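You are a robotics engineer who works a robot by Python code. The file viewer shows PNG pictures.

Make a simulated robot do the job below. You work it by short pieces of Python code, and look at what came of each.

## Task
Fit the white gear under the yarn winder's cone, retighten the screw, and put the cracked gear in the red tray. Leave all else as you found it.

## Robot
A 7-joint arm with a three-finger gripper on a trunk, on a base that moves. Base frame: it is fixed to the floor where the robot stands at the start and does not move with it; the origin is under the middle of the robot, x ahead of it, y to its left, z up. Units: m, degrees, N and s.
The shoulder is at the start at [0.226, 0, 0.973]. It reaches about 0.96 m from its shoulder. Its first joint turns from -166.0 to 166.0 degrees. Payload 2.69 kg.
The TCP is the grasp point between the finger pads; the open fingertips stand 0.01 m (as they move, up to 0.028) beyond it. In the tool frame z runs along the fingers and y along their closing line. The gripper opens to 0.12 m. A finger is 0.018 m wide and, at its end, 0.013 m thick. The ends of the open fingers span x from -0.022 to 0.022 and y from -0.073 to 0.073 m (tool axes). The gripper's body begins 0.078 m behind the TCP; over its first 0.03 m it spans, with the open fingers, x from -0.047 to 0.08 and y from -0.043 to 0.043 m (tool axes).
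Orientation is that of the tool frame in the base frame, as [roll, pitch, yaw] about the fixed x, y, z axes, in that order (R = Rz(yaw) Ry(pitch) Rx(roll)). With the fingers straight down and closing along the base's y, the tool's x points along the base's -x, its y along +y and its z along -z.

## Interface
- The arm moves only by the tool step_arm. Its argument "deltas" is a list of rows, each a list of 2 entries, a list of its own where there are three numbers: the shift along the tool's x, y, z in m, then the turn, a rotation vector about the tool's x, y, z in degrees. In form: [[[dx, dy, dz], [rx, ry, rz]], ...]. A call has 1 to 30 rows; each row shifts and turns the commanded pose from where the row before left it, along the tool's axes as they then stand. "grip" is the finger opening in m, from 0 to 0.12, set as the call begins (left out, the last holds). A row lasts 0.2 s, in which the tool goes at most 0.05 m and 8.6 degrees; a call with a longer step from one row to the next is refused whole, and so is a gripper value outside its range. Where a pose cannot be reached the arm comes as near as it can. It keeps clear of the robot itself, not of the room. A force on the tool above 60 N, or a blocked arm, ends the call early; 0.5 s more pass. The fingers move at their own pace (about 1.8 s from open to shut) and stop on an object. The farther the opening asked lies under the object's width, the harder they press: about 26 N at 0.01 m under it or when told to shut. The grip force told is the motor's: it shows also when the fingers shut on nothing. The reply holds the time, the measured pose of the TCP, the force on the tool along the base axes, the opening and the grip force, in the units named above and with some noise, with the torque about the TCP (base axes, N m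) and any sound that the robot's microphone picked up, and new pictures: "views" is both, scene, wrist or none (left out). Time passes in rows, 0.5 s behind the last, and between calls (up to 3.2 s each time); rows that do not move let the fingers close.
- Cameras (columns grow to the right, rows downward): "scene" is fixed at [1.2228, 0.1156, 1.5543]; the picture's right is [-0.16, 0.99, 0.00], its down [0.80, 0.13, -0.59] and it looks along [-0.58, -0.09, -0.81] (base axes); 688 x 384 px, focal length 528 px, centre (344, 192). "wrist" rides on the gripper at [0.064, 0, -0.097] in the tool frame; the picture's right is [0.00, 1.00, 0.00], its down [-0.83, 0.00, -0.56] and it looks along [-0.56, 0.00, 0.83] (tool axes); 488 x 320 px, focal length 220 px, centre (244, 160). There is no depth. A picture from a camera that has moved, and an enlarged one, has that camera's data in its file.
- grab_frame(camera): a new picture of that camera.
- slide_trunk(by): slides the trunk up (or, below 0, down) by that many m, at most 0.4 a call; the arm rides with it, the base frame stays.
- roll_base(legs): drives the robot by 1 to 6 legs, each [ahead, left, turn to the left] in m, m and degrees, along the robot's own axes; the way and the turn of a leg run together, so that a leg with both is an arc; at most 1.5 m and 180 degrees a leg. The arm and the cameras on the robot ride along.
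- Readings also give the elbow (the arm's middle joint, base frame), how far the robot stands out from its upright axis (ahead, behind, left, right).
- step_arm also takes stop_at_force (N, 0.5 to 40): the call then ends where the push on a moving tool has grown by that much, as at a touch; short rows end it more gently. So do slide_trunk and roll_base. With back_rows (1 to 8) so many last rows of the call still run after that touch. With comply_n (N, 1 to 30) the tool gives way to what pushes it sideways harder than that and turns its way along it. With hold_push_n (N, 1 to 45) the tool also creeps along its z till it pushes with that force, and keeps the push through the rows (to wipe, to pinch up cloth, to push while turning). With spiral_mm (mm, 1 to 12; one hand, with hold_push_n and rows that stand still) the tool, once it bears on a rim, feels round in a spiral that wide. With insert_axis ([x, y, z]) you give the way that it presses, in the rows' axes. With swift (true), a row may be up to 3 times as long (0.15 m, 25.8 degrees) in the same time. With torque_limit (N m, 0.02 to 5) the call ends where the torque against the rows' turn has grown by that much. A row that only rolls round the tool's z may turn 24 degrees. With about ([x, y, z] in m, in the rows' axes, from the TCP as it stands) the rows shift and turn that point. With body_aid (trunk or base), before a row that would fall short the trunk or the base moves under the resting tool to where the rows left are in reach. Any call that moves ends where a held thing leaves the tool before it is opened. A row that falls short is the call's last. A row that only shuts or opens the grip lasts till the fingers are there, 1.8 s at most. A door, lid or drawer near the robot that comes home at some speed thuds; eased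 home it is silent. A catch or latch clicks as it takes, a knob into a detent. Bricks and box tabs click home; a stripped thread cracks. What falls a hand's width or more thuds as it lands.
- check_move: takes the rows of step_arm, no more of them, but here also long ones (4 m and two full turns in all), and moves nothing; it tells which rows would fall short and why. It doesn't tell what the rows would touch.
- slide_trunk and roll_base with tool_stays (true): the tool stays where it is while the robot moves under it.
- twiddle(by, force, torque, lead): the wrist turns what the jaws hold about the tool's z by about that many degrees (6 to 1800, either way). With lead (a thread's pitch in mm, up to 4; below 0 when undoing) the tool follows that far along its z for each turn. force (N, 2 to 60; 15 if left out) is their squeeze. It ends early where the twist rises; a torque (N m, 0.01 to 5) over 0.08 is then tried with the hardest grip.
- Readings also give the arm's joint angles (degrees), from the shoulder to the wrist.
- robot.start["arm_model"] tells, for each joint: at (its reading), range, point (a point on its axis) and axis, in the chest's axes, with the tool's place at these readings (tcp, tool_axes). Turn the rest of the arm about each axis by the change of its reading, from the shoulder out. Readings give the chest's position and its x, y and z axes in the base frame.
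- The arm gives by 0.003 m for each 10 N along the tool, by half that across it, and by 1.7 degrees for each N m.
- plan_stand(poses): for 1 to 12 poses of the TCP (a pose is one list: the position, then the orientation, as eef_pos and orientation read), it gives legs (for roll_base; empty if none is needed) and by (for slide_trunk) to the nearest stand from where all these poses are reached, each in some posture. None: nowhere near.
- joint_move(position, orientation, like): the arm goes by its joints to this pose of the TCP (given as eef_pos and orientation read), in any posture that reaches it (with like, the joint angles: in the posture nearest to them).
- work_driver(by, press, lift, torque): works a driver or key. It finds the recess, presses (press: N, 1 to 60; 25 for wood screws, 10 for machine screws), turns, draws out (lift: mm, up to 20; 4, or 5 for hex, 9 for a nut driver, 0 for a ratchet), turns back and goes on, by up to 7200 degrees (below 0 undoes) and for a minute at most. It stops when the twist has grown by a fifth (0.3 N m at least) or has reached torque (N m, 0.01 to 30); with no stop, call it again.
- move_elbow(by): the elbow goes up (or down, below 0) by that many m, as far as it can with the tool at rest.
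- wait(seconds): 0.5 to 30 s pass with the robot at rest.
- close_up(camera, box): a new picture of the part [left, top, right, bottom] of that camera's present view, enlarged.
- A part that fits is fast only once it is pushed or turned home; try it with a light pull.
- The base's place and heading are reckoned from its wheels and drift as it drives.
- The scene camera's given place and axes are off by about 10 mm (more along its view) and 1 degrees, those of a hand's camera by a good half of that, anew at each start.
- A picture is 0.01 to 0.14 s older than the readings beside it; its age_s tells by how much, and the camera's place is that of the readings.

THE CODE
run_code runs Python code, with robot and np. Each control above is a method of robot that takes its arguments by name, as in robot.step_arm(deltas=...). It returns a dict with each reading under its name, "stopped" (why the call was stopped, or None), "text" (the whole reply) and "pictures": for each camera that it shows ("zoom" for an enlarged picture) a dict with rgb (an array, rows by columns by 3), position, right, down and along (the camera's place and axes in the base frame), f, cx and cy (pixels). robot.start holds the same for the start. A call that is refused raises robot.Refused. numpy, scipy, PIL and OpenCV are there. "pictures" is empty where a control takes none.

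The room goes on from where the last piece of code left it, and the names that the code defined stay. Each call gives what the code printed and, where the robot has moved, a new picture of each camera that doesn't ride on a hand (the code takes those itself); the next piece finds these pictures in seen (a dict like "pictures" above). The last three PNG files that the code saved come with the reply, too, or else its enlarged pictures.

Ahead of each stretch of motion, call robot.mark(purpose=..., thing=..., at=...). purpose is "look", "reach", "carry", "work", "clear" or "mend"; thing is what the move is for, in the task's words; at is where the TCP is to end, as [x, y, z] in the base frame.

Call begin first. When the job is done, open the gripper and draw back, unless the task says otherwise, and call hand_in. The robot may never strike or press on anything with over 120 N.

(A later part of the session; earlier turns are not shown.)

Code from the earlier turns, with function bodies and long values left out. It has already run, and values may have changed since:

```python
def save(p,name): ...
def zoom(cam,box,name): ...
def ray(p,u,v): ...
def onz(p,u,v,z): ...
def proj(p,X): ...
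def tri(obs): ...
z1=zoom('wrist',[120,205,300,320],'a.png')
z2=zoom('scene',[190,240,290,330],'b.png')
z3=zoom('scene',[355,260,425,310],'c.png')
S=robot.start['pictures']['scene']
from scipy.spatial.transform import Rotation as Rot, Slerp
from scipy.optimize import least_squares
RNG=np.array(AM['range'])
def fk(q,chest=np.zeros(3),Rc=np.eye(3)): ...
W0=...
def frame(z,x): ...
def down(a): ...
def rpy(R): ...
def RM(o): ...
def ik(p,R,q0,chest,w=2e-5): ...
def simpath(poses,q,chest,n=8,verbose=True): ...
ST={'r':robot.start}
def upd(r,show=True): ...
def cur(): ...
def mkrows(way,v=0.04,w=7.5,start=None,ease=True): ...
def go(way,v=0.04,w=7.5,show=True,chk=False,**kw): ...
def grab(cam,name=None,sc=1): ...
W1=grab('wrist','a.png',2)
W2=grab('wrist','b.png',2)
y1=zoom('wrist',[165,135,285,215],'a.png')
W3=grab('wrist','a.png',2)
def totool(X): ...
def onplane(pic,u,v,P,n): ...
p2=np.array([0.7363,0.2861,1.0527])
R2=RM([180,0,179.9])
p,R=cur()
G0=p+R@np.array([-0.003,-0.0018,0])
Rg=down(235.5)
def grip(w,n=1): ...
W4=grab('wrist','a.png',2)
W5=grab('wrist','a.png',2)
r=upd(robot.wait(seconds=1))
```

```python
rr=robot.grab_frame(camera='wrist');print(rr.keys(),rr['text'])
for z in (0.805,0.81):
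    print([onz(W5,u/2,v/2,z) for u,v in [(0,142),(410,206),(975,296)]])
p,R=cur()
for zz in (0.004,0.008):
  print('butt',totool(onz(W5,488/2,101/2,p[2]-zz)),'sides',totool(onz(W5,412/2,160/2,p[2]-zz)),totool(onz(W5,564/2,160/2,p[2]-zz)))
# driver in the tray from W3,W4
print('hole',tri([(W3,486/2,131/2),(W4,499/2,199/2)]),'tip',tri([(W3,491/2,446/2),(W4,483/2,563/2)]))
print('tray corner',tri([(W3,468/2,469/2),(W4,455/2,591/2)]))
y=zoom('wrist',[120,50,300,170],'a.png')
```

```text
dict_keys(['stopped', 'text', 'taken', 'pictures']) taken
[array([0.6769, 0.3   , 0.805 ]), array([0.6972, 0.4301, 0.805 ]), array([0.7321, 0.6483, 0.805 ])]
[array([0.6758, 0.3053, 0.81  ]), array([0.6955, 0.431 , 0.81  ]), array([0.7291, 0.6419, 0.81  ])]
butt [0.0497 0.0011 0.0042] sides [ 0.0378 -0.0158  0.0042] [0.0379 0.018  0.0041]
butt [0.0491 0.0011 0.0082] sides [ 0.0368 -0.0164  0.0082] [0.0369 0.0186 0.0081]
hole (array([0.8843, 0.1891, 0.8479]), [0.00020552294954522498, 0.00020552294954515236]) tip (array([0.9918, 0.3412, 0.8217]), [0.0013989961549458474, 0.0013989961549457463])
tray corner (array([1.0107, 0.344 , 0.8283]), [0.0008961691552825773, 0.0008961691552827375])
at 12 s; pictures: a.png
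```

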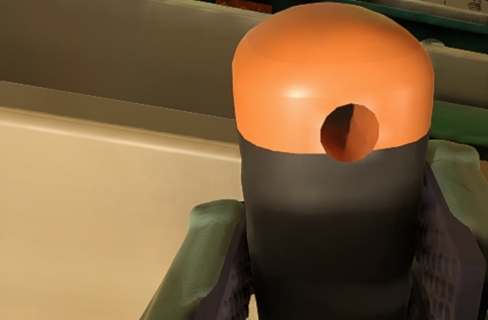

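```python
robot.mark(purpose='carry',thing='screwdriver',at=[0.710,0.456,0.831])
r=go([([0.710,0.456,0.845],down(180)),([0.710,0.456,0.826],down(180))],stop_at_force=2.5)
print(r['text'])
W6=grab('wrist','a.png',2)
S6=zoom('scene',[538,200,658,340],'b.png')
```

```text
t 14.5 pos [0.7096, 0.4572, 0.8274] rpy [-179.9, -0.1, -179.9] F [-0.1, 0.5, 0.6] T [0.03, 0.03, 0.03] w 0.0334 gf 20.9 
  q [-106.2, 95.1, 90.6, 91.6, -95.2, -89.3, 14.3] elbow [0.37, 0.3355, 1.0695] stopped: stopped in row 1: the force on the tool changed by as much as was asked; the commanded pose now lies on the row's line, as far along as the tool got
t: 14.5
eef_pos: [0.7096, 0.4572, 0.8274]
orientation: [-179.9, -0.1, -179.9]
wrist_force: [-0.1, 0.5, 0.6]
ft_torque: [0.03, 0.03, 0.03]
gripper_width: 0.0334
grasp_force: 20.9
joint angles: [-106.2, 95.1, 90.6, 91.6, -95.2, -89.3, 14.3]
elbow: [0.37, 0.3355, 1.0695]
joints allow a turn about the tool's z of: [150.0, -190.0]
trunk travel left (down, up): [-0.611, 0.002]
robot x, y, heading: [0.2112, -0.0208, -0.4]
stands out: [0.547, 0.306, 0.523, 0.306]
chest position: [0.3357, -0.0203, 1.0339]
chest axes: [[1.0, -0.0018, 0.0], [0.0018, 1.0, 0.0], [0.0, 0.0, 1.0]]
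stopped in row 1: the force on the tool changed by as much as was asked; the commanded pose now lies on the row's line, as far along as the tool got
t: 14.5
eef_pos: [0.7096, 0.4572, 0.8274]
orientation: [-179.9, -0.1, -179.9]
wrist_force: [-0.1, 0.5, 0.6]
ft_torque: [0.03, 0.03, 0.03]
gripper_width: 0.0334
grasp_force: 20.9
joint angles: [-106.2, 95.1, 90.6, 91.6, -95.2, -89.3, 14.3]
elbow: [0.37, 0.3355, 1.0695]
joints allow a turn about the tool's z of: [150.0, -190.0]
trunk travel left (down, up): [-0.611, 0.002]
robot x, y, heading: [0.2112, -0.0208, -0.4]
stands out: [0.547, 0.306, 0.523, 0.306]
chest position: [0.3357, -0.0203, 1.0339]
chest axes: [[1.0, -0.0018, 0.0], [0.0018, 1.0, 0.0], [0.0, 0.0, 1.0]]
stopped in row 1: the force on the tool changed by as much as was asked; the commanded pose now lies on the row's line, as far along as the tool got
at 14 s; pictures: scene, a.png, b.png
```

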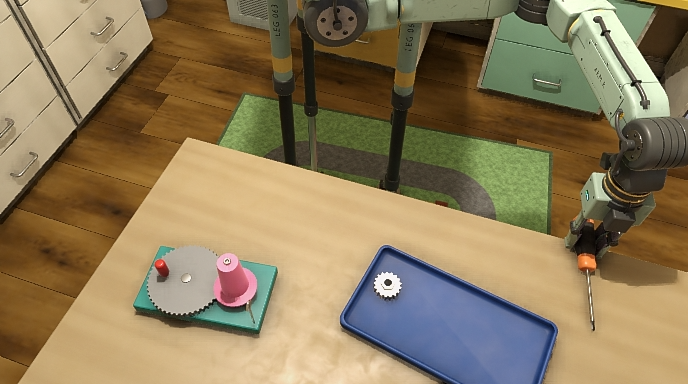

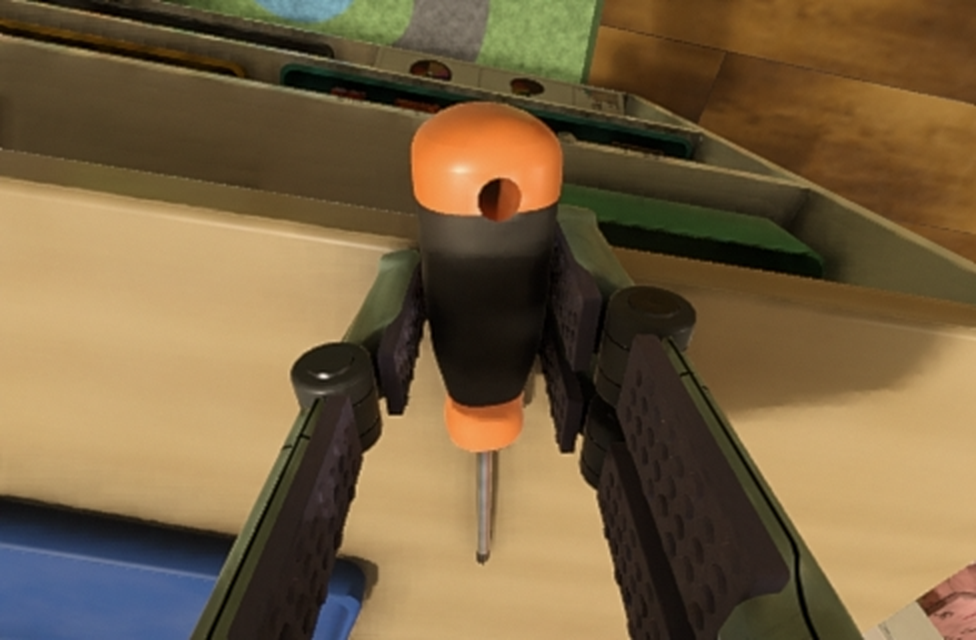

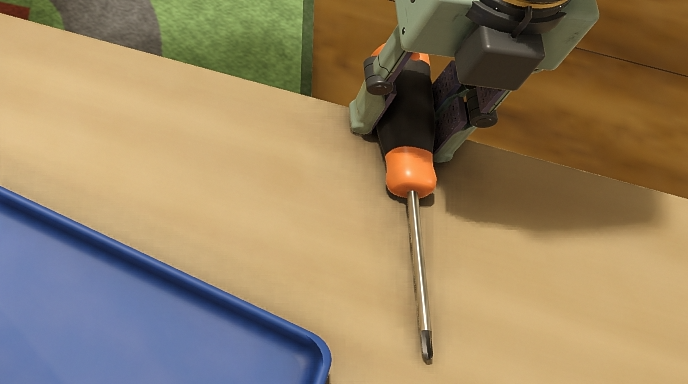

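```python
robot.mark(purpose='clear',thing='screwdriver',at=[0.710,0.457,0.828])
r=grip(0.045,2)
W7=grab('wrist','a.png',2)
S7=zoom('scene',[538,200,658,340],'b.png')
def tilt(th,ang=0):
    t=np.radians(th);a=np.radians(ang);d=np.array([np.cos(a),np.sin(a),0])
    return frame(d*np.cos(t)-np.array([0,0,np.sin(t)]),-d*np.sin(t)-np.array([0,0,np.cos(t)]))
way=[([0.690,0.457,0.839],tilt(68)),([0.670,0.457,0.832],tilt(38)),([0.662,0.457,0.820],tilt(4))]
go(way,chk=True)
chest=np.array(r['chest position'])
simpath([('w',p_,R_) for p_,R_ in way],np.array(r['joint angles']),chest)
```

```text
t 15.4 pos [0.7071, 0.4568, 0.829] rpy [-179.9, -0.1, -179.9] F [0.6, 0.0, 0.4] T [0.02, -0.03, 0.01] w 0.0453 gf 0.0 
  q [-106.3, 95.1, 90.5, 91.8, -95.2, -89.4, 14.3] elbow [0.3692, 0.3332, 1.0644] stopped: None
13 would fall short: row 8 (row 8: the arm would meet the robot's body; short by 0.002 m and 5.0 degrees; another posture of the arm reaches the last pose; with body_aid the robot looks for a place from which the rows are in reach)
w          [-122.   86.   84.  102.  -95.  -76.   20.] err 0.0000 elbow [0.28 0.3  1.02] minz 1.02 wrist [0.6  0.46 1.06]
w          [-137.   66.   81.  107. -100.  -62.   38.] err 0.0000 elbow [0.22 0.23 0.89] minz 0.89 wrist [0.48 0.46 0.98]
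w          [-145.   40.   77.  100. -116.  -61.   69.] err 0.0000 elbow [0.26 0.14 0.76] minz 0.76 wrist [0.43 0.46 0.84]
at 15 s; pictures: scene, a.png, b.png
```

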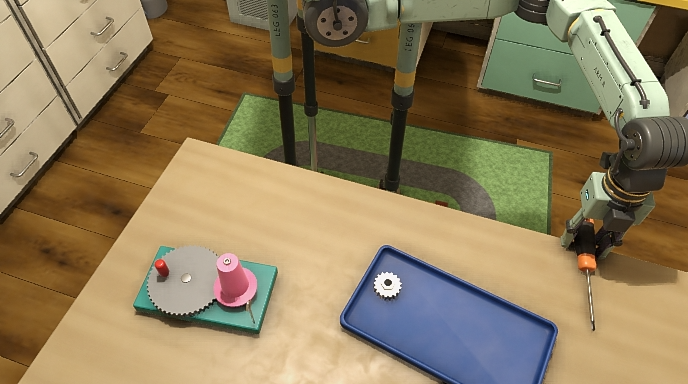

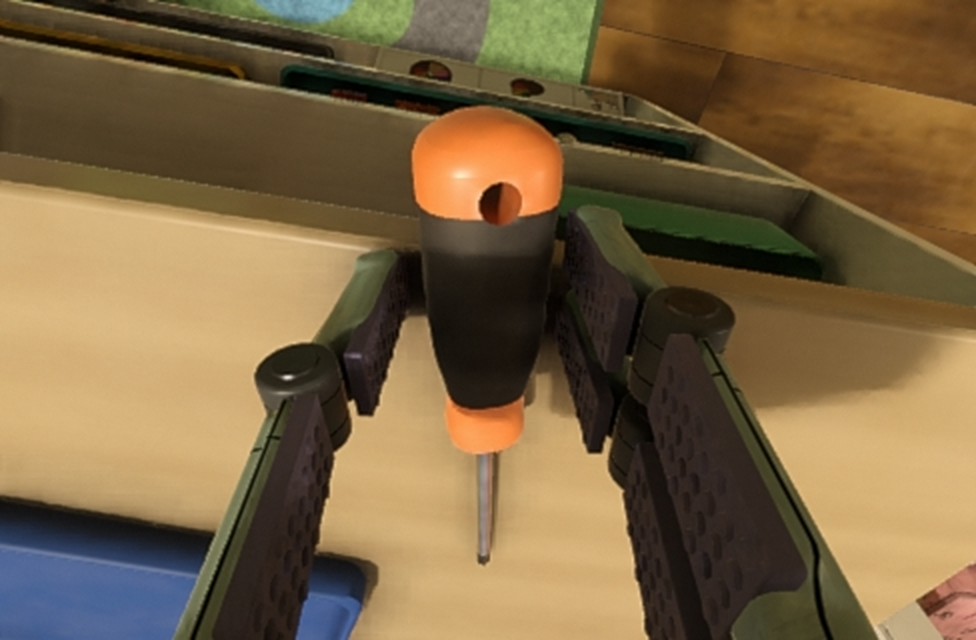

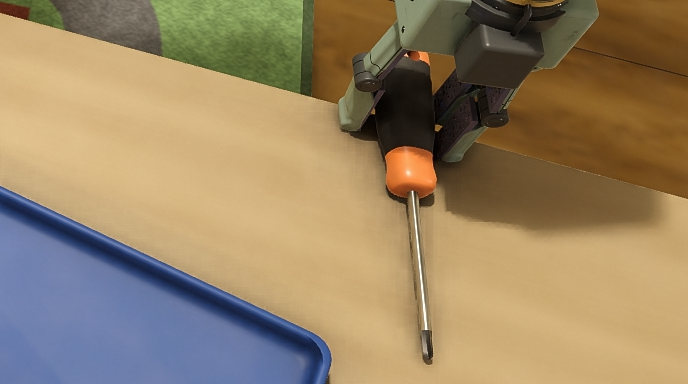

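```python
def ikfix(p,R,q0,chest,j,val):
    def f(q):
        pp,RR,pts=fk(q,chest)
        return np.r_[pp-p,0.2*Rot.from_matrix(RR@R.T).as_rotvec(),1e-3*(q[j]-val)]
    s=least_squares(f,np.clip(q0,RNG[:,0]+.1,RNG[:,1]-.1),bounds=(RNG[:,0],RNG[:,1]))
    return s.x,np.linalg.norm(s.fun[:6]),fk(s.x,chest)[2]
for dx in (0,-0.08,-0.15):
  print('base',dx)
  q=np.array([-145.,40,77,100,-116,-61,69])
  for j3 in (30,50,70,90,110,125,135,145):
    q,e,pts=ikfix(np.array([0.668,0.457,0.82]),tilt(4),q,chest+[dx,0,0],2,j3);print(q.round(),round(e,4),pts[3].round(2))
print(robot.plan_stand(poses=[list(p_)+list(rpy(R_)) for p_,R_ in way]+[[0.895,-0.10,1.11]+list(rpy(down(150)))])['text'])
```

```text
base 0
[-115.   20.   30.  100.  -93.  -84.   63.] 0.0 [0.39 0.12 0.71]
[-130.   24.   50.  100. -100.  -77.   63.] 0.0 [0.35 0.13 0.72]
[-142.   34.   70.  100. -110.  -66.   66.] 0.0 [0.29 0.14 0.74]
[-146.   53.   90.  100. -133.  -49.   79.] 0.0 [0.21 0.17 0.82]
[-144.   71.  104.  100. -164.  -40.  100.] 0.0009 [0.18 0.21 0.91]
[-144.   72.  104.  101. -164.  -39.  100.] 0.0032 [0.18 0.21 0.91]
[-144.   72.  105.  101. -164.  -38.  100.] 0.0046 [0.18 0.2  0.91]
[-145.   72.  105.  101. -164.  -38.  100.] 0.0061 [0.18 0.2  0.91]
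base -0.08
[-105.   21.   30.   99.  -89.  -75.   61.] 0.0 [0.33 0.13 0.71]
[-120.   25.   50.   99.  -96.  -68.   62.] 0.0 [0.29 0.15 0.72]
[-131.   36.   70.   99. -107.  -56.   64.] 0.0 [0.24 0.17 0.75]
[-136.   54.   90.   99. -132.  -40.   77.] 0.0 [0.17 0.21 0.82]
[-134.   70.  103.   99. -164.  -31.  100.] 0.0012 [0.15 0.24 0.9 ]
[-134.   70.  103.  100. -164.  -30.   99.] 0.0035 [0.15 0.24 0.91]
[-134.   71.  103.  100. -164.  -30.   99.] 0.005 [0.14 0.24 0.91]
[-135.   71.  103.  100. -164.  -29.   99.] 0.0065 [0.14 0.24 0.91]
base -0.15
[-96.  23.  30.  95. -86. -68.  61.] 0.0 [0.28 0.15 0.71]
[-110.   28.   50.   95.  -94.  -60.   61.] 0.0 [0.24 0.17 0.73]
[-121.   39.   70.   95. -106.  -48.   63.] 0.0 [0.19 0.2  0.76]
[-125.   57.   90.   95. -135.  -32.   78.] 0.0 [0.14 0.25 0.84]
[-124.   69.  101.   96. -164.  -25.   99.] 0.0017 [0.13 0.27 0.9 ]
[-125.   70.  101.   96. -164.  -24.   98.] 0.0042 [0.12 0.28 0.9 ]
[-125.   70.  101.   97. -164.  -24.   98.] 0.0059 [0.12 0.28 0.9 ]
[-125.   70.  102.   97. -164.  -23.   98.] 0.0075 [0.12 0.28 0.91]
legs: []
by: 0.0
at 15 s; pictures: scene
```

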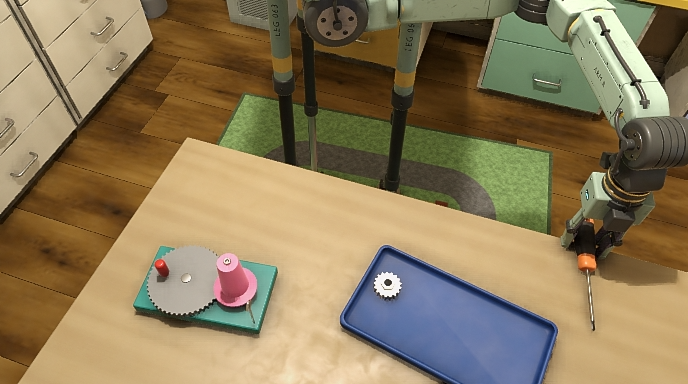

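```python
def plane(pic,a,b):
    o,d1=ray(pic,*a);o,d2=ray(pic,*b);n=np.cross(d1,d2);n/=np.linalg.norm(n);return n,n@o
obs=[((424,0),(400,190),(0,0),1),((409,0),(391,185),(0.2095,-0.02),1),((309,0),(314,168),(0,0),-1),((278,0),(291,160),(0.2095,-0.02),-1)]
for z in (0.2,0.5,0.8,1.0):
    A=[];b=[]
    for a,c,s,sg in obs:
        n,dd=plane(S,a,c);A.append([n[0],sg*n[1]]);b.append(dd-n[2]*z-n[0]*s[0]-n[1]*s[1])
    print(z,np.linalg.lstsq(np.array(A),np.array(b),rcond=None)[0])
q=np.array([-130.,93,124,100,-53,40,-20])
for j3 in (115,125,135,145):
    q,e,pts=ikfix(np.array([0.668,0.457,0.82]),tilt(4),q,chest,2,j3);print(q.round(),round(e,4),pts[3].round(2))
qa=np.array(r['joint angles'])
for s in np.linspace(0,1,9):
    pp,RR,pts=fk(qa+(q-qa)*s,chest);print(round(s,2),pp,RR[:,2].round(2),RR[:,1].round(2))
print(robot.check_move(deltas=mkrows(way)))
```

```text
0.2 [0.2385 0.1328]
0.5 [0.2199 0.1289]
0.8 [0.2014 0.1249]
1.0 [0.189  0.1223]
[-139.   85.  115.  100.  -14.   40.  -57.] 0.0 [0.19 0.24 0.99]
[-133.   95.  125.  100.  -36.   45.  -41.] 0.0 [0.21 0.26 1.04]
[-126.  103.  135.  100.  -51.   52.  -31.] 0.0 [0.25 0.28 1.09]
[-119.  109.  145.  100.  -63.   60.  -25.] 0.0 [0.29 0.3  1.12]
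0.0 [0.7085 0.4577 0.8292] [-0. -0. -1.] [-0.  1. -0.]
0.12 [0.7336 0.4958 0.7993] [ 0.17  0.14 -0.98] [-0.1   0.99  0.12]
0.25 [0.7514 0.5287 0.7808] [ 0.34  0.26 -0.9 ] [-0.18  0.96  0.21]
0.38 [0.7617 0.5512 0.7721] [ 0.5   0.34 -0.8 ] [-0.23  0.94  0.26]
0.5 [0.764  0.5596 0.7711] [ 0.65  0.37 -0.67] [-0.26  0.93  0.26]
0.62 [0.7571 0.5527 0.7759] [ 0.78  0.34 -0.53] [-0.25  0.94  0.23]
0.75 [0.7396 0.5313 0.7854] [ 0.89  0.25 -0.38] [-0.2   0.96  0.18]
0.88 [0.7102 0.4981 0.7997] [ 0.96  0.14 -0.23] [-0.12  0.99  0.1 ]
1.0 [0.668 0.457 0.82 ] [ 1.    0.   -0.07] [0. 1. 0.]
{'stopped': None, 'text': "would fall short: row 8 (row 8: the arm would meet the robot's body; short by 0.002 m and 5.0 degrees; another posture of the arm reaches the last pose; with body_aid the robot looks for a place from which the rows are in reach)", 'would fall short': "row 8 (row 8: the arm would meet the robot's body; short by 0.002 m and 5.0 degrees; another posture of the arm reaches the last pose; with body_aid the robot looks for a place from which the rows are in reach)", 'pictures': {}}
at 15 s; pictures: scene
```

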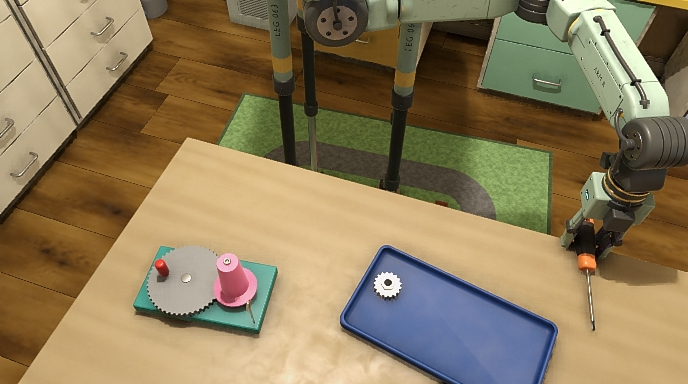

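```python
ST['p']=np.array([0.7090,0.4567,0.8283]);ST['R']=down(180)
def cur(): return ST['p'].copy(),ST['R'].copy()
def meas(): return np.array(ST['r']['eef_pos'],float),RM(ST['r']['orientation'])
def sync(): ST['p'],ST['R']=meas()
def go(way,v=0.04,w=7.5,show=True,chk=False,hold=0,**kw):
    rows=mkrows(way,v,w)+[[[0,0,0],[0,0,0]]]*hold
    if chk: print(len(rows),robot.check_move(deltas=rows[:30])['text']);return
    for i in range(0,len(rows),30):
        r=upd(robot.step_arm(deltas=rows[i:i+30],**kw),show)
        if r['stopped']: sync();return r
    ST['p']=np.array(way[-1][0],float)
    for a in way:
        if a[1] is not None: ST['R']=a[1]
    pm,Rm=meas()
    if show: print('  meas-cmd',(pm-ST['p']).round(4),Rot.from_matrix(Rm@ST['R'].T).as_rotvec(degrees=True).round(2),'meanF',r.get('mean force'))
    if 'short' in r['text']: print(r['text'].split('\n')[0])
    return r
robot.mark(purpose='reach',thing='screwdriver',at=[0.672,0.457,0.819])
r=go([([0.695,0.457,0.838],tilt(76)),([0.675,0.457,0.842],tilt(60))],grip=0.065)
W8=grab('wrist','a.png',2)
r=upd(robot.roll_base(legs=[[-0.012,-0.154,40]],tool_stays=True));print(r['text'])
W9=grab('wrist','b.png',2)
sync()
go([([0.660,0.457,0.830],tilt(32)),([0.655,0.457,0.821],tilt(4))],chk=True)
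```

```text
t 18.4 pos [0.675, 0.4593, 0.8417] rpy [-180.0, 30.0, -179.9] F [-0.6, 0.2, 0.1] T [0.0, -0.02, -0.01] w 0.0653 gf 0.0 
  q [-119.0, 58.8, 60.0, 104.9, -77.1, -96.5, 25.7] elbow [0.3042, 0.2715, 0.8611] stopped: None
  meas-cmd [ 0.      0.0023 -0.0003] [-0.   0.   0.1] meanF None
t 24.6 pos [0.6613, 0.4662, 0.8411] rpy [-180.0, 30.1, -178.2] F [-0.7, 0.1, 0.2] T [-0.02, 0.01, -0.01] w 0.0653 gf 0.0 
  q [-80.2, 63.5, 65.3, 104.2, -80.6, -90.9, 23.9] elbow [0.2749, 0.2779, 0.8871] stopped: None
t: 24.6
eef_pos: [0.6613, 0.4662, 0.8411]
orientation: [-180.0, 30.1, -178.2]
wrist_force: [-0.7, 0.1, 0.2]
ft_torque: [-0.02, 0.01, -0.01]
gripper_width: 0.0653
grasp_force: 0.0
joint angles: [-80.2, 63.5, 65.3, 104.2, -80.6, -90.9, 23.9]
elbow: [0.2749, 0.2779, 0.8871]
trunk travel left (down, up): [-0.61, 0.003]
robot x, y, heading: [0.254, -0.1703, 41.4]
stands out: [0.781, 0.306, 0.389, 0.306]
chest position: [0.346, -0.0857, 1.0335]
chest axes: [[0.7496, 0.6619, -0.0002], [-0.6619, 0.7496, 0.0], [0.0002, 0.0001, 1.0]]
9 every row is in reach
at 25 s; pictures: scene, a.png, b.png
```

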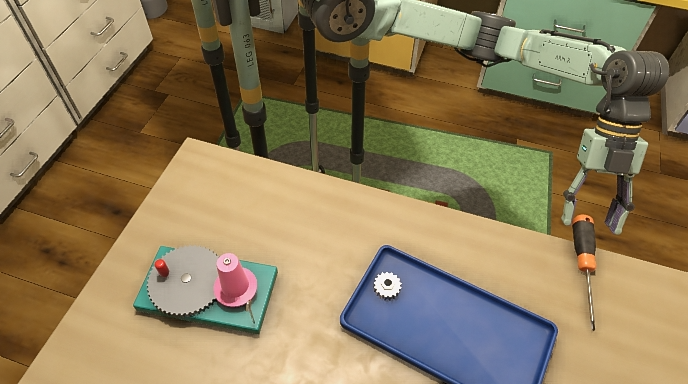

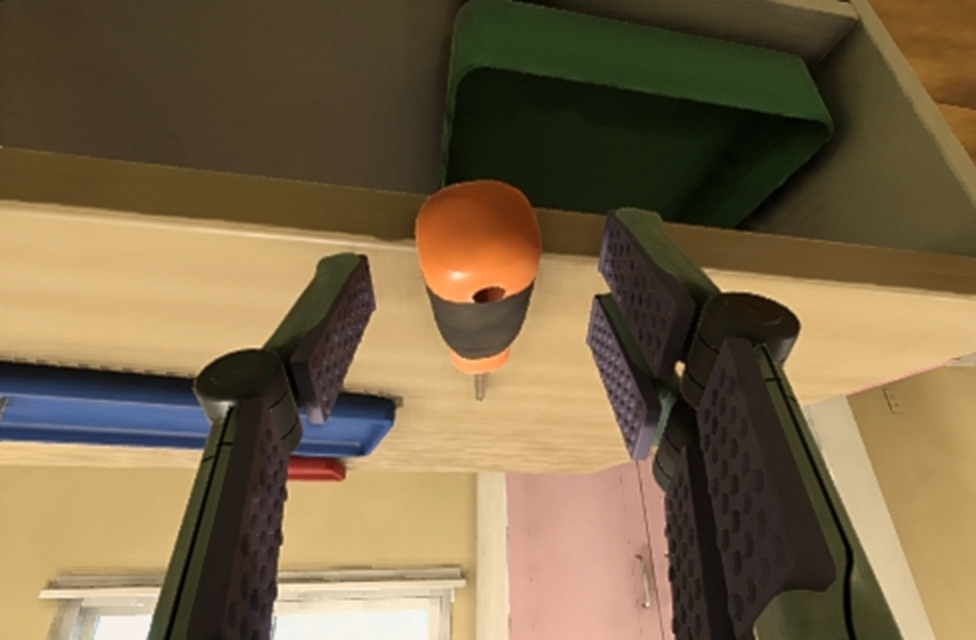

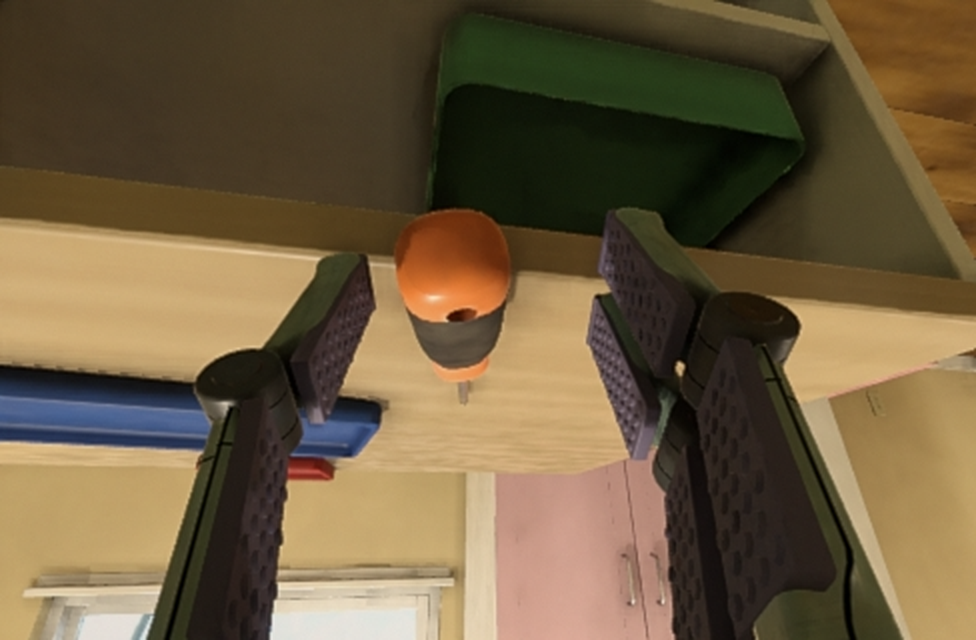

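```python
CAL=np.zeros(6)
def cpic(p,cal=None,dpos=0):
    cal=CAL if cal is None else cal
    C=np.column_stack([p['right'],p['down'],p['along']]);C2=C@Rot.from_rotvec(cal[3:]).as_matrix()
    q=dict(p);q['position']=np.array(p['position'])+C@cal[:3]+dpos;q['right'],q['down'],q['along']=C2.T;return q
# nominal mount, from several pictures
poses=[(W0,[0.5272,0.3075,0.9937],[180,0,-180]),(W1,[0.7364,0.2864,0.9943],[180,0,179.9]),(W2,[0.7363,0.2861,1.0527],[180,0,179.9]),(W3,[0.9029,0.2155,0.907],[-180,0.1,-125.9]),(W4,[0.905,0.218,0.834],[179.9,0.1,-124.4]),(W5,[0.7073,0.456,0.8574],[-179.8,-0.2,-180]),(W6,[0.709,0.457,0.828],[-179.9,-0.1,-179.9]),(W7,[0.709,0.457,0.828],[-179.9,-0.1,-179.9]),(W8,[0.675,0.4593,0.8417],[-180,30,-179.9]),(W9,[0.6613,0.4662,0.8411],[-180,30.1,-178.2])]
T=np.array([RM(o).T@(w_['position']-np.array(p_)) for w_,p_,o in poses]);print(T,T.mean(0))
Cn=Rot.from_matrix([RM(o).T@np.column_stack([w_['right'],w_['down'],w_['along']]) for w_,p_,o in poses]).mean().as_matrix();print(Cn)
TOOLCAM=dict(position=T.mean(0),right=Cn[:,0],down=Cn[:,1],along=Cn[:,2],f=220.5,cx=244.,cy=160.)
tracks=[[(y1,83,110),(W1,351/2,373/2),(W3,486/2,131/2),(z1,171,171)],
[(y1,431,251),(W1,549/2,441/2),(W3,491/2,446/2),(z1,376,210)],
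[(z1,88,126),(W1,268/2,318/2),(W2,297/2,277/2)],
[(W7,500/2,204/2),(W8,489/2,295/2),(W9,461/2,316/2)],
[(W7,484/2,564/2),(W8,480/2,401/2),(W9,464/2,405/2)]]
fing=[((243,284),(0.009,-0.0598),0),((262,341),(-0.009,-0.0598),0),((739,237),(0.022,0.0598),0),((719,295),(0.004,0.0598),0),((710,326),(-0.004,0.0598),0),((693,373),(-0.022,0.0598),0),
((384,254),(0.009,-0.0278),1),((391,304),(-0.009,-0.0278),1),((592,210),(0.022,0.0278),1),((583,268),(0.004,0.0278),1),((579,293),(-0.004,0.0278),1),((572,338),(-0.022,0.0278),1)]
def res(x):
    cal=x[:6];out=[cal[:3]/[0.005,0.005,0.009],cal[3:]/np.radians(0.6)]
    for t in tracks:
        ob=[(cpic(a,cal),u,v) for a,u,v in t];X,_=tri(ob)
        for o in ob:
            oo,d=ray(*o);out.append(np.cross(X-oo,d)/0.0015)
    tc=cpic(TOOLCAM,cal)
    for (u,v),(xx,yy),k in fing: out.append((proj(tc,[xx,yy,x[6+k]])-[u/2,v/2])/1.2)
    out.append([(x[6]-0.009)/0.003,(x[7]-0.025)/0.003])
    return np.concatenate(out)
s=least_squares(res,np.r_[np.zeros(6),0.01,0.025]);print(s.x[:3],np.degrees(s.x[3:6]),s.x[6:],s.cost,Cn@s.x[:3]);print(s.fun.round(1))
CAL=s.x[:6]
for t in tracks: print(tri([(cpic(a),u,v) for a,u,v in t]))
```

```text
[[ 0.0637 -0.0001 -0.0982]
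 [ 0.0639  0.0001 -0.0972]
 [ 0.064  -0.0002 -0.0978]
 [ 0.0616  0.0006 -0.0968]
 [ 0.0636 -0.0016 -0.0985]
 [ 0.0629  0.0011 -0.0968]
 [ 0.063  -0.0007 -0.098 ]
 [ 0.0646 -0.0003 -0.0974]
 [ 0.0624 -0.0013 -0.0956]
 [ 0.0631  0.0003 -0.0959]] [ 0.0633 -0.0002 -0.0972]
[[ 0.0046 -0.8309 -0.5564]
 [ 1.      0.004   0.0022]
 [ 0.0004 -0.5564  0.8309]]
[-0.0002 -0.0052  0.0075] [-0.7152  0.4848  0.3096] [0.0075 0.0243] 12.625734849696823 [ 0.0001 -0.0002  0.0091]
[-0.  -1.   0.8 -1.2  0.8  0.5  0.  -0.   0.  -0.3 -0.6 -0.1  0.4  0.1
  0.1  0.1  0.6 -0.2  0.2  0.1  0.2 -0.4  0.1 -0.5  0.2 -0.2 -0.   0.1
  0.1  0.1 -0.2 -0.1 -0.3  0.3  0.   0.2 -0.   0.  -0.  -0.1  0.1 -0.
 -0.2 -0.5 -0.3  0.2  0.5  0.4 -0.2  0.1 -0.3 -0.3 -0.4 -0.9  0.3  0.4
  1.3 -0.  -0.7  0.7 -0.2  1.  -1.4 -0.3  1.7 -0.3 -0.5 -0.7  1.   0.5
 -0.6  0.7  1.1 -0.8 -1.  -0.6  0.2 -0.3 -0.3 -0.2  1.1 -0.5 -0.2]
(array([0.8842, 0.1908, 0.8391]), [5.301467068938236e-05, 0.0009880632635121474, 0.0005951911344469891, 0.000933864822907542])
(array([0.9921, 0.347 , 0.8125]), [0.0004888875344246809, 0.0009260332691729426, 0.0003996918191643145, 0.00027480233777076957])
(array([0.8457, 0.1354, 0.8263]), [0.0005296197811417057, 0.0005568324216379902, 3.937988647397421e-05])
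(array([0.6752, 0.4598, 0.831 ]), [0.00013517021717295, 0.0009709516806255836, 0.0009788207735607548])
(array([0.8602, 0.4574, 0.8086]), [0.000560152204415618, 0.0015956943758235226, 0.002072145881095582])
at 25 s; pictures: none, as the robot has not moved
```

```python
robot.mark(purpose='reach',thing='screwdriver',at=[0.673,0.4578,0.8186])
r=go([([0.658,0.459,0.829],tilt(32)),([0.662,0.4578,0.8192],tilt(3))],grip=0.05)
W10=grab('wrist','a.png',2)
S10=zoom('scene',[528,170,658,340],'b.png')
y=zoom('wrist',[184,90,304,210],'c.png')
```

```text
t 27.0 pos [0.6615, 0.4582, 0.8185] rpy [-175.1, 87.1, -175.1] F [-0.1, 0.0, 0.1] T [-0.02, 0.0, 0.0] w 0.0498 gf 0.0 
  q [-91.6, 26.5, 56.5, 99.5, -102.9, -72.7, 64.5] elbow [0.3194, 0.1273, 0.7215] stopped: None
  meas-cmd [-0.0005  0.0004 -0.0007] [-0.25 -0.11  0.01] meanF None
at 27 s; pictures: scene, a.png, b.png, c.png
```

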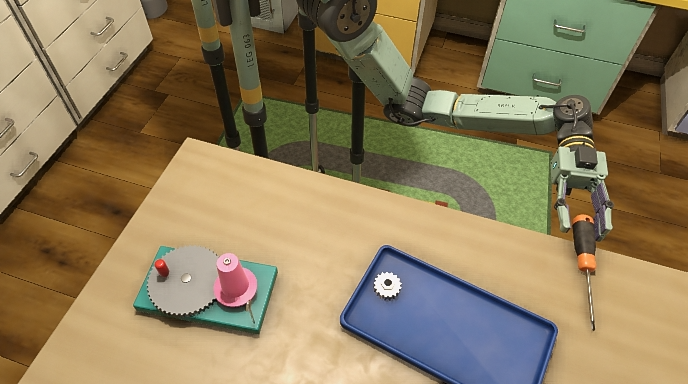

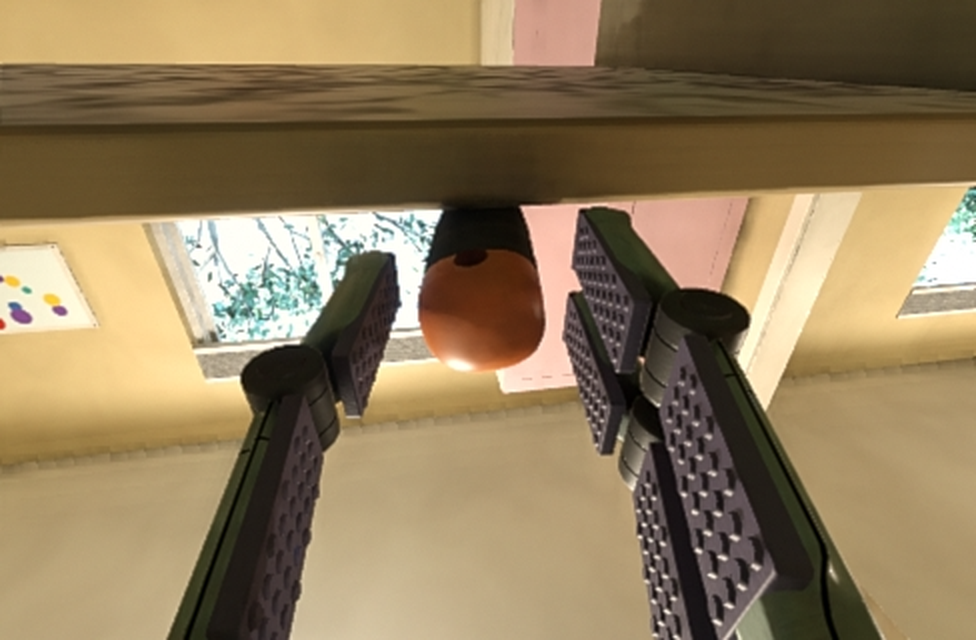

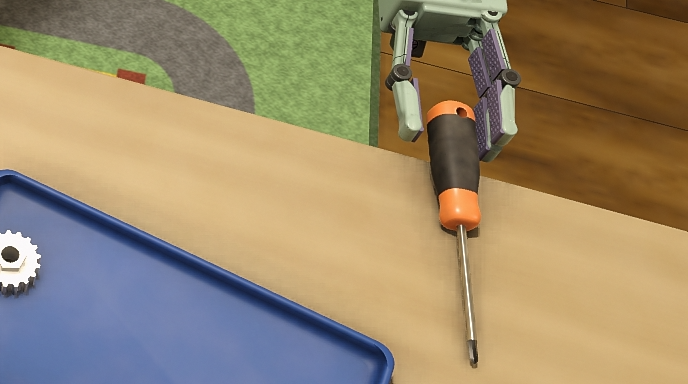

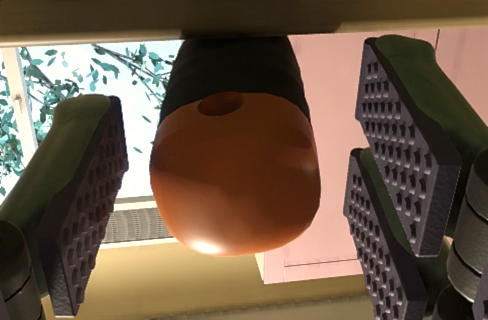

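```python
def tcam(pic):
    q=cpic(TOOLCAM);q['f'],q['cx'],q['cy']=pic['f'],pic['cx'],pic['cy'];return q
ty=tcam(y)
for zz in (0.012,0.014,0.016,0.018):
    print(zz,'hole',onz(ty,221,103,zz),'ring L,R',onz(ty,160,120,zz+0.002),onz(ty,310,122,zz+0.002),'ring bottom',onz(ty,250,92,zz+0.002))
print('edge',[onz(cpic(W10),u/2,v/2,0.799) for u,v in [(0,221),(600,203),(975,185)]])
print('fingers',[onplane(ty,u,v,[0,s_*0.0249,0],np.array([0,1,0])) for u,v,s_ in [(120,97,-1),(129,170,-1),(364,39,1),(357,120,1),(351,151,1),(344,215,1)]])
```

```text
0.012 hole [ 0.0136 -0.0036  0.012 ] ring L,R [ 0.009  -0.0156  0.014 ] [0.0085 0.0138 0.014 ] ring bottom [0.015  0.0019 0.014 ]
0.014 hole [ 0.0127 -0.0036  0.014 ] ring L,R [ 0.0079 -0.0159  0.016 ] [0.0075 0.014  0.016 ] ring bottom [0.014 0.002 0.016]
0.016 hole [ 0.0117 -0.0037  0.016 ] ring L,R [ 0.0069 -0.0162  0.018 ] [0.0064 0.0143 0.018 ] ring bottom [0.0131 0.002  0.018 ]
0.018 hole [ 0.0107 -0.0038  0.018 ] ring L,R [ 0.0058 -0.0165  0.02  ] [0.0053 0.0146 0.02  ] ring bottom [0.0121 0.0021 0.02  ]
edge [array([0.6841, 0.3315, 0.799 ]), array([0.7017, 0.4924, 0.799 ]), array([0.7242, 0.6273, 0.799 ])]
fingers [array([ 0.0093, -0.0249,  0.0235]), array([-0.0086, -0.0249,  0.0233]), array([0.0211, 0.0249, 0.0255]), array([0.0044, 0.0249, 0.0225]), array([-0.0044,  0.0249,  0.0245]), array([-0.0216,  0.0249,  0.0234])]
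at 27 s; pictures: none, as the robot has not moved
```

```python
ax=tilt(3)[:,2]
ob=[(W7,470/2,219/2),(W7,421/2,211/2),(W7,556/2,209/2),(W8,465/2,303/2),(W8,429/2,289/2),(W8,533/2,284/2),(W9,440/2,322/2),(W9,409/2,312/2),(W9,503/2,306/2),(y,250,92),(y,161,118),(y,309,120),(y,190,100),(y,285,100)]
def f(x):
    return [np.linalg.norm(onplane(cpic(a),u,v,x[:3],ax)-x[:3])-x[3] if abs(ray(cpic(a),u,v)[1]@ax)>0.5 else (onz(cpic(a),u,v,x[2]+(0.016 if 225<u<260 else 0.004))-x[:3])@ax for a,u,v in ob]
s=least_squares(f,[0.678,0.4578,0.818,0.0165]);print(s.x,s.fun)
print(totool(s.x[:3]), totool(y['position']))
```

```text
[0.678  0.4575 0.8178 0.0158] [-0.0017  0.0018  0.0012 -0.0006  0.0016  0.0005 -0.0026 -0.0002  0.0012
 -0.0014  0.0015  0.0006 -0.0003 -0.0003]
[ 0.0006 -0.0003  0.0161] [ 0.0637  0.     -0.0964]
at 27 s; pictures: none, as the robot has not moved
```

```python
r=go([([0.6725,0.4573,0.8192],tilt(3))],grip=0.042)
r=grip(0.0,2)
W11=grab('wrist','a.png',2)
S11=zoom('scene',[528,170,658,340],'b.png')
EDGEP,EDGER=cur()
way=[([0.668,0.455,0.875],tilt(6)),([0.70,0.38,1.02],tilt(45,-5)),([0.79,0.16,1.12],tilt(80,-20)),([0.885,-0.08,1.125],tilt(90,-40))]
go(way,chk=True)
```

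```text
t 27.6 pos [0.672, 0.458, 0.8189] rpy [-176.7, 87.0, -176.7] F [0.2, -0.6, 0.5] T [-0.01, 0.01, 0.02] w 0.042 gf 0.1 
  q [-90.4, 26.6, 56.6, 99.6, -102.3, -71.5, 64.3] elbow [0.324, 0.1337, 0.7208] stopped: None
  meas-cmd [-0.0005  0.0007 -0.0003] [-0.17 -0.    0.  ] meanF None
t 28.5 pos [0.6719, 0.4579, 0.8189] rpy [-176.7, 87.1, -176.6] F [0.1, 0.1, -0.1] T [0.0, 0.0, 0.0] w 0.0329 gf 25.8 
  q [-90.5, 26.5, 56.6, 99.6, -102.3, -71.5, 64.3] elbow [0.3237, 0.1315, 0.7206] stopped: None
22 every row is in reach
at 29 s; pictures: scene, a.png, b.png
```

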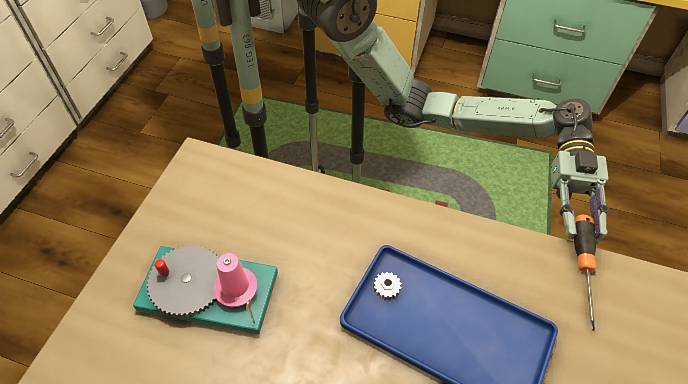

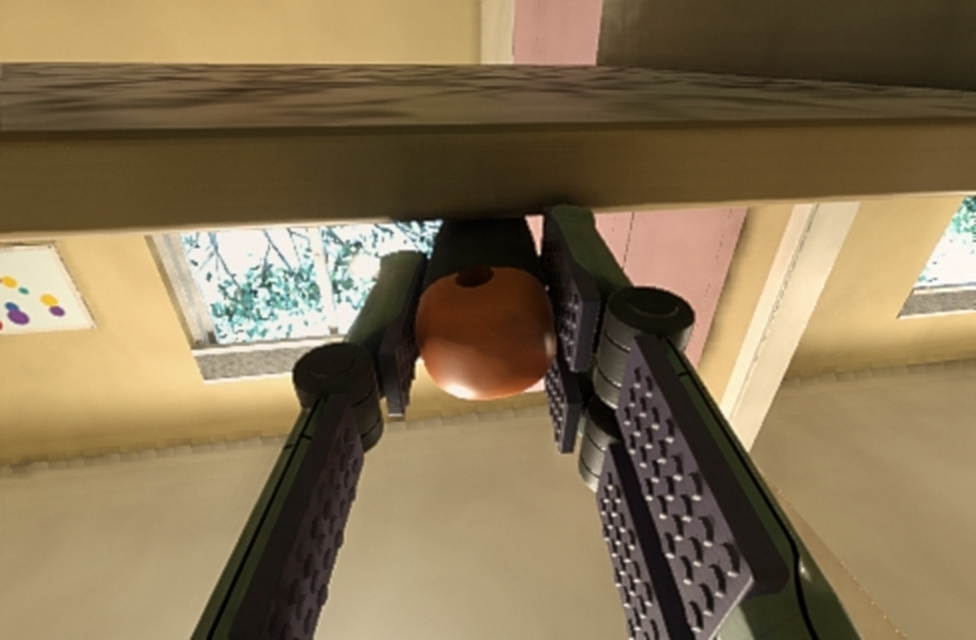

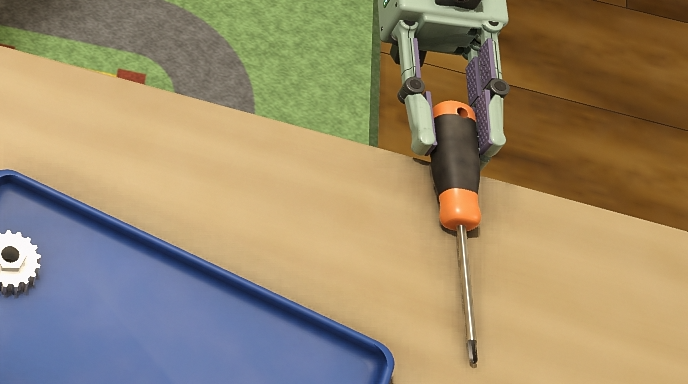

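```python
way=[([0.668,0.455,0.875],tilt(6)),([0.69,0.41,0.99],tilt(42,-3)),([0.74,0.28,1.10],tilt(76,-12)),([0.82,0.08,1.135],tilt(88,-28)),([0.893,-0.089,1.13],tilt(90,-40))]
go(way,chk=True)
robot.mark(purpose='carry',thing='screwdriver',at=[0.893,-0.089,1.13])
r=go(way)
W12=grab('wrist','a.png',2)
S12=zoom('scene',[170,190,290,320],'b.png')
y12=zoom('wrist',[199,55,289,115],'c.png')
```

```text
23 every row is in reach
t 33.6 pos [0.8902, -0.0874, 1.1271] rpy [179.7, 0.0, 140.2] F [-0.8, 0.8, -0.7] T [-0.01, 0.02, 0.04] w 0.0329 gf 26.1 
  q [-1.6, 121.5, 71.1, 85.4, -121.4, -108.5, -13.1] elbow [0.6653, 0.165, 1.232] stopped: None
  meas-cmd [-0.0028  0.0016 -0.0029] [ 0.23 -0.19  0.2 ] meanF None
at 34 s; pictures: scene, a.png, b.png, c.png
```

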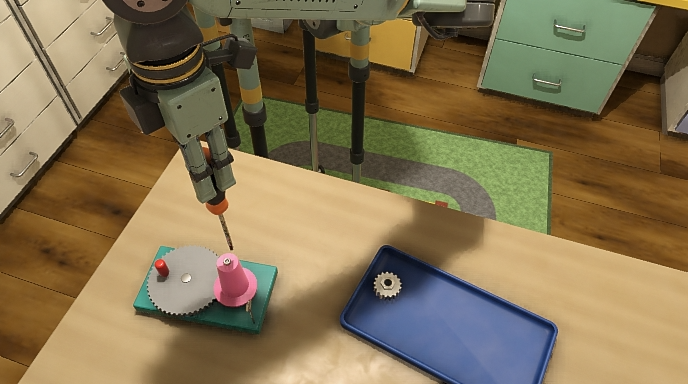

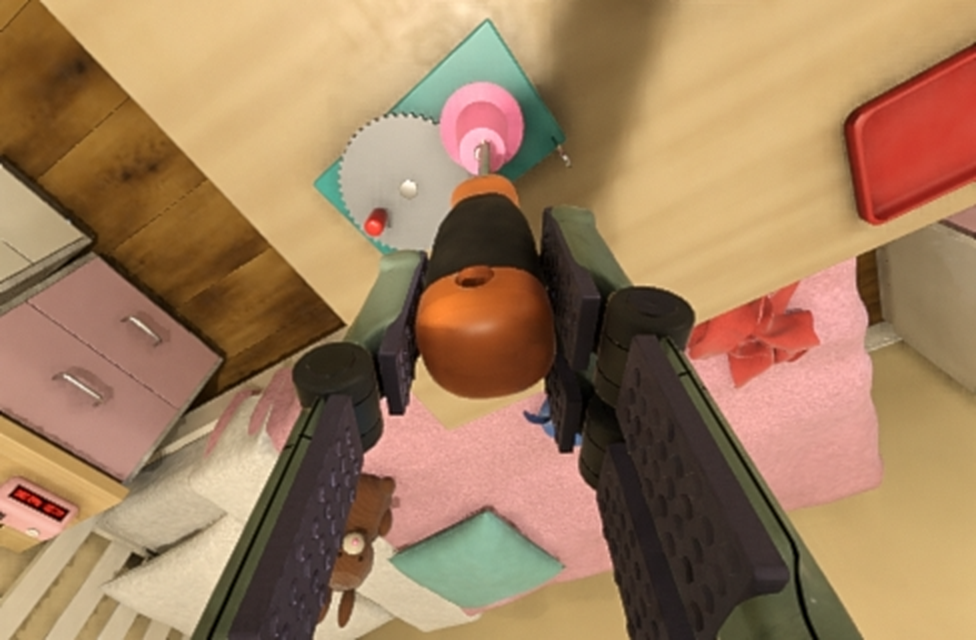

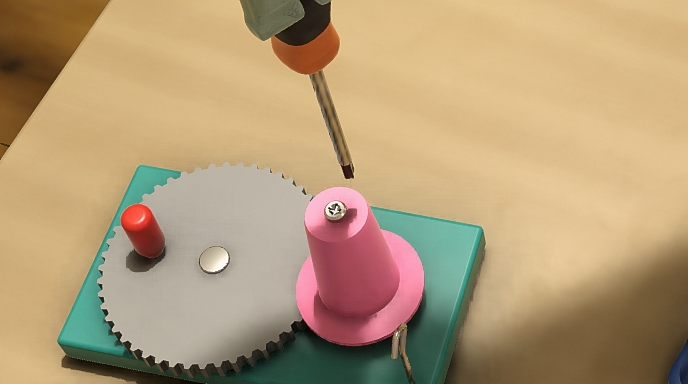

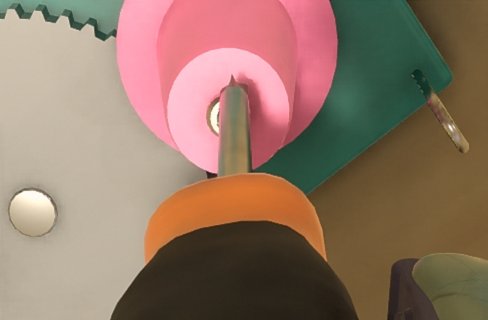

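```python
SC=np.zeros(6)
pairs=[[(S12,214,259),(y12,32,213)],[(S12,137,216),(W12,373/2,227/2)],[(z2,404,356),(y12,416,72)],[(S12,350,179),(y12,232,73)],
[(S12,484,229),(W12,487/2,20/2),(W2,92/2,266/2),(W1,34/2,300/2)],[(S12,140,167),(W12,315/2,184/2)],
[(z3,328,173)]+tracks[2],[(z3,586,364)]+tracks[0],[(S11,463,112)]+tracks[3],[(S11,474,367)]+tracks[4]]
def res(x):
    out=[x[:3]/[0.01,0.01,0.015],x[3:]/np.radians(1)]
    for t in pairs:
        ob=[(cpic(t[0][0],x),)+t[0][1:]]+[(cpic(a),u,v) for a,u,v in t[1:]];X,_=tri(ob)
        for o in ob:
            oo,d=ray(*o);out.append(np.cross(X-oo,d)/0.0015)
    return np.concatenate(out)
s=least_squares(res,np.zeros(6));SC=s.x;print(SC[:3],np.degrees(SC[3:]),s.cost)
def tr2(sp,wp): return tri([(cpic(sp[0],SC),)+tuple(sp[1:]),(cpic(wp[0]),)+tuple(wp[1:])])
for t in pairs: print(tr2(t[0],t[1]))
print('cone top',tr2((S12,337,215),(y12,228,113)))
print('screw',tr2((S12,335,210),(y12,228,117)))
print('flange',tr2((S12,360,286),(W12,482/2,126/2)))
X,_=tr2((S12,350,179),(y12,232,73));pm,Rm=meas();print('tip tool',Rm.T@(X-pm),onz(tcam(y12),232,73,0.188))
X,_=tr2((S12,315,70),(y12,236,178));print('root tool',Rm.T@(X-pm))
s13=zoom('scene',[205,232,255,272],'a.png')
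y13=zoom('wrist',[221,62,263,90],'b.png')
```

```text
[ 0.0038 -0.0076 -0.0229] [-0.0131  0.3875 -0.9123] 10.998489154944451
(array([ 0.8977, -0.1743,  0.8324]), [0.00044801417640834604, 0.0004480141764082797])
(array([ 0.8961, -0.2083,  0.8657]), [0.0006416710507243321, 0.0006416710507243483])
(array([ 0.9463, -0.0528,  0.8184]), [0.0003806739865520934, 0.00038067398655221583])
(array([ 0.8901, -0.0846,  0.9308]), [0.0014237315832640656, 0.0014237315832642023])
(array([ 0.8466, -0.0426,  0.814 ]), [0.0003527913231161246, 0.0003527913231161246])
(array([ 0.8424, -0.2415,  0.8145]), [0.0005085442063654191, 0.0005085442063653037])
(array([0.8471, 0.1358, 0.8257]), [0.0013620275028341374, 0.0013620275028341361])
(array([0.8855, 0.1909, 0.8376]), [0.0005417788852883808, 0.0005417788852882456])
(array([0.6745, 0.4593, 0.832 ]), [0.00045720809960808173, 0.0004572080996078446])
(array([0.8662, 0.4568, 0.8054]), [9.615649866154535e-06, 9.615649866194864e-06])
cone top (array([ 0.8999, -0.0929,  0.9104]), [0.0001001465904698335, 0.00010014659046980494])
screw (array([ 0.8997, -0.0929,  0.9151]), [0.00026964647633809306, 0.00026964647633803283])
flange (array([ 0.8992, -0.0927,  0.8324]), [0.0011943417484106382, 0.0011943417484106013])
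tip tool [0.0018 0.0011 0.1963] [ 0.0045 -0.0002  0.188 ]
root tool [0.0033 0.0006 0.1065]
at 34 s; pictures: a.png, b.png
```

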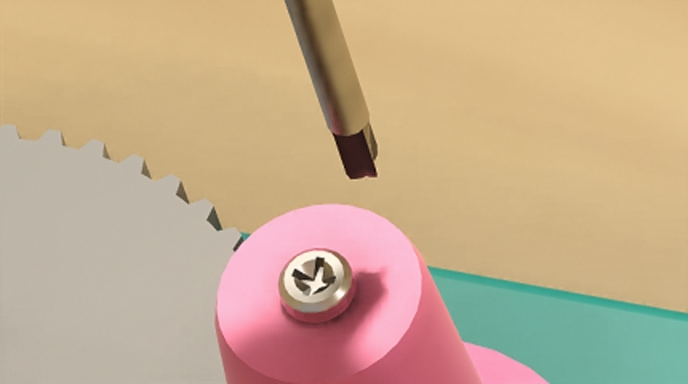

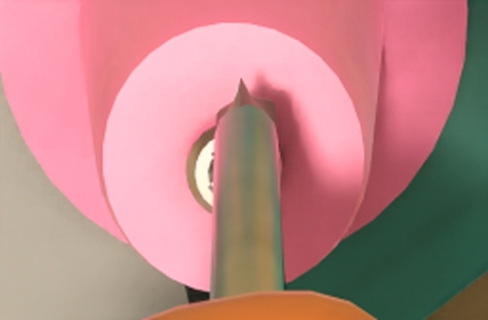

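```python
Xt,e=tr2((s13,362,174),(y13,242,100));print('tip',Xt,e,Rm.T@(Xt-pm))
Xs,e=tr2((s13,314,276),(y13,233,172));print('screw',Xs,e)
print('cone top',tr2((s13,319,292),(y13,233,158)))
p,R=cur()
tgt=p+(Xs+[0,0,0.006]-Xt)
robot.mark(purpose='reach',thing='screw',at=tgt.tolist())
r=go([(tgt,R)],v=0.01)
s14=zoom('scene',[205,237,255,277],'a.png')
y14=zoom('wrist',[221,58,263,86],'b.png')
```

```text
tip [ 0.8912 -0.0849  0.934 ] [0.0006170288074693668, 0.0006170288074693094] [0.0008 0.0016 0.1931]
screw [ 0.8997 -0.0929  0.9161] [0.00030731932856042574, 0.0003073193285604554]
cone top (array([ 0.8995, -0.0929,  0.9109]), [0.0004876329660080432, 0.0004876329660081102])
t 34.7 pos [0.9013, -0.0955, 1.1178] rpy [179.7, 0.0, 140.2] F [0.0, 0.0, -1.7] T [0.02, 0.01, -0.01] w 0.0329 gf 26.3 
  q [0.5, 120.6, 72.6, 84.3, -120.0, -107.8, -13.1] elbow [0.674, 0.1546, 1.2259] stopped: None
  meas-cmd [-0.0001  0.0015 -0.0003] [ 0.23 -0.19  0.2 ] meanF None
at 35 s; pictures: scene, a.png, b.png
```

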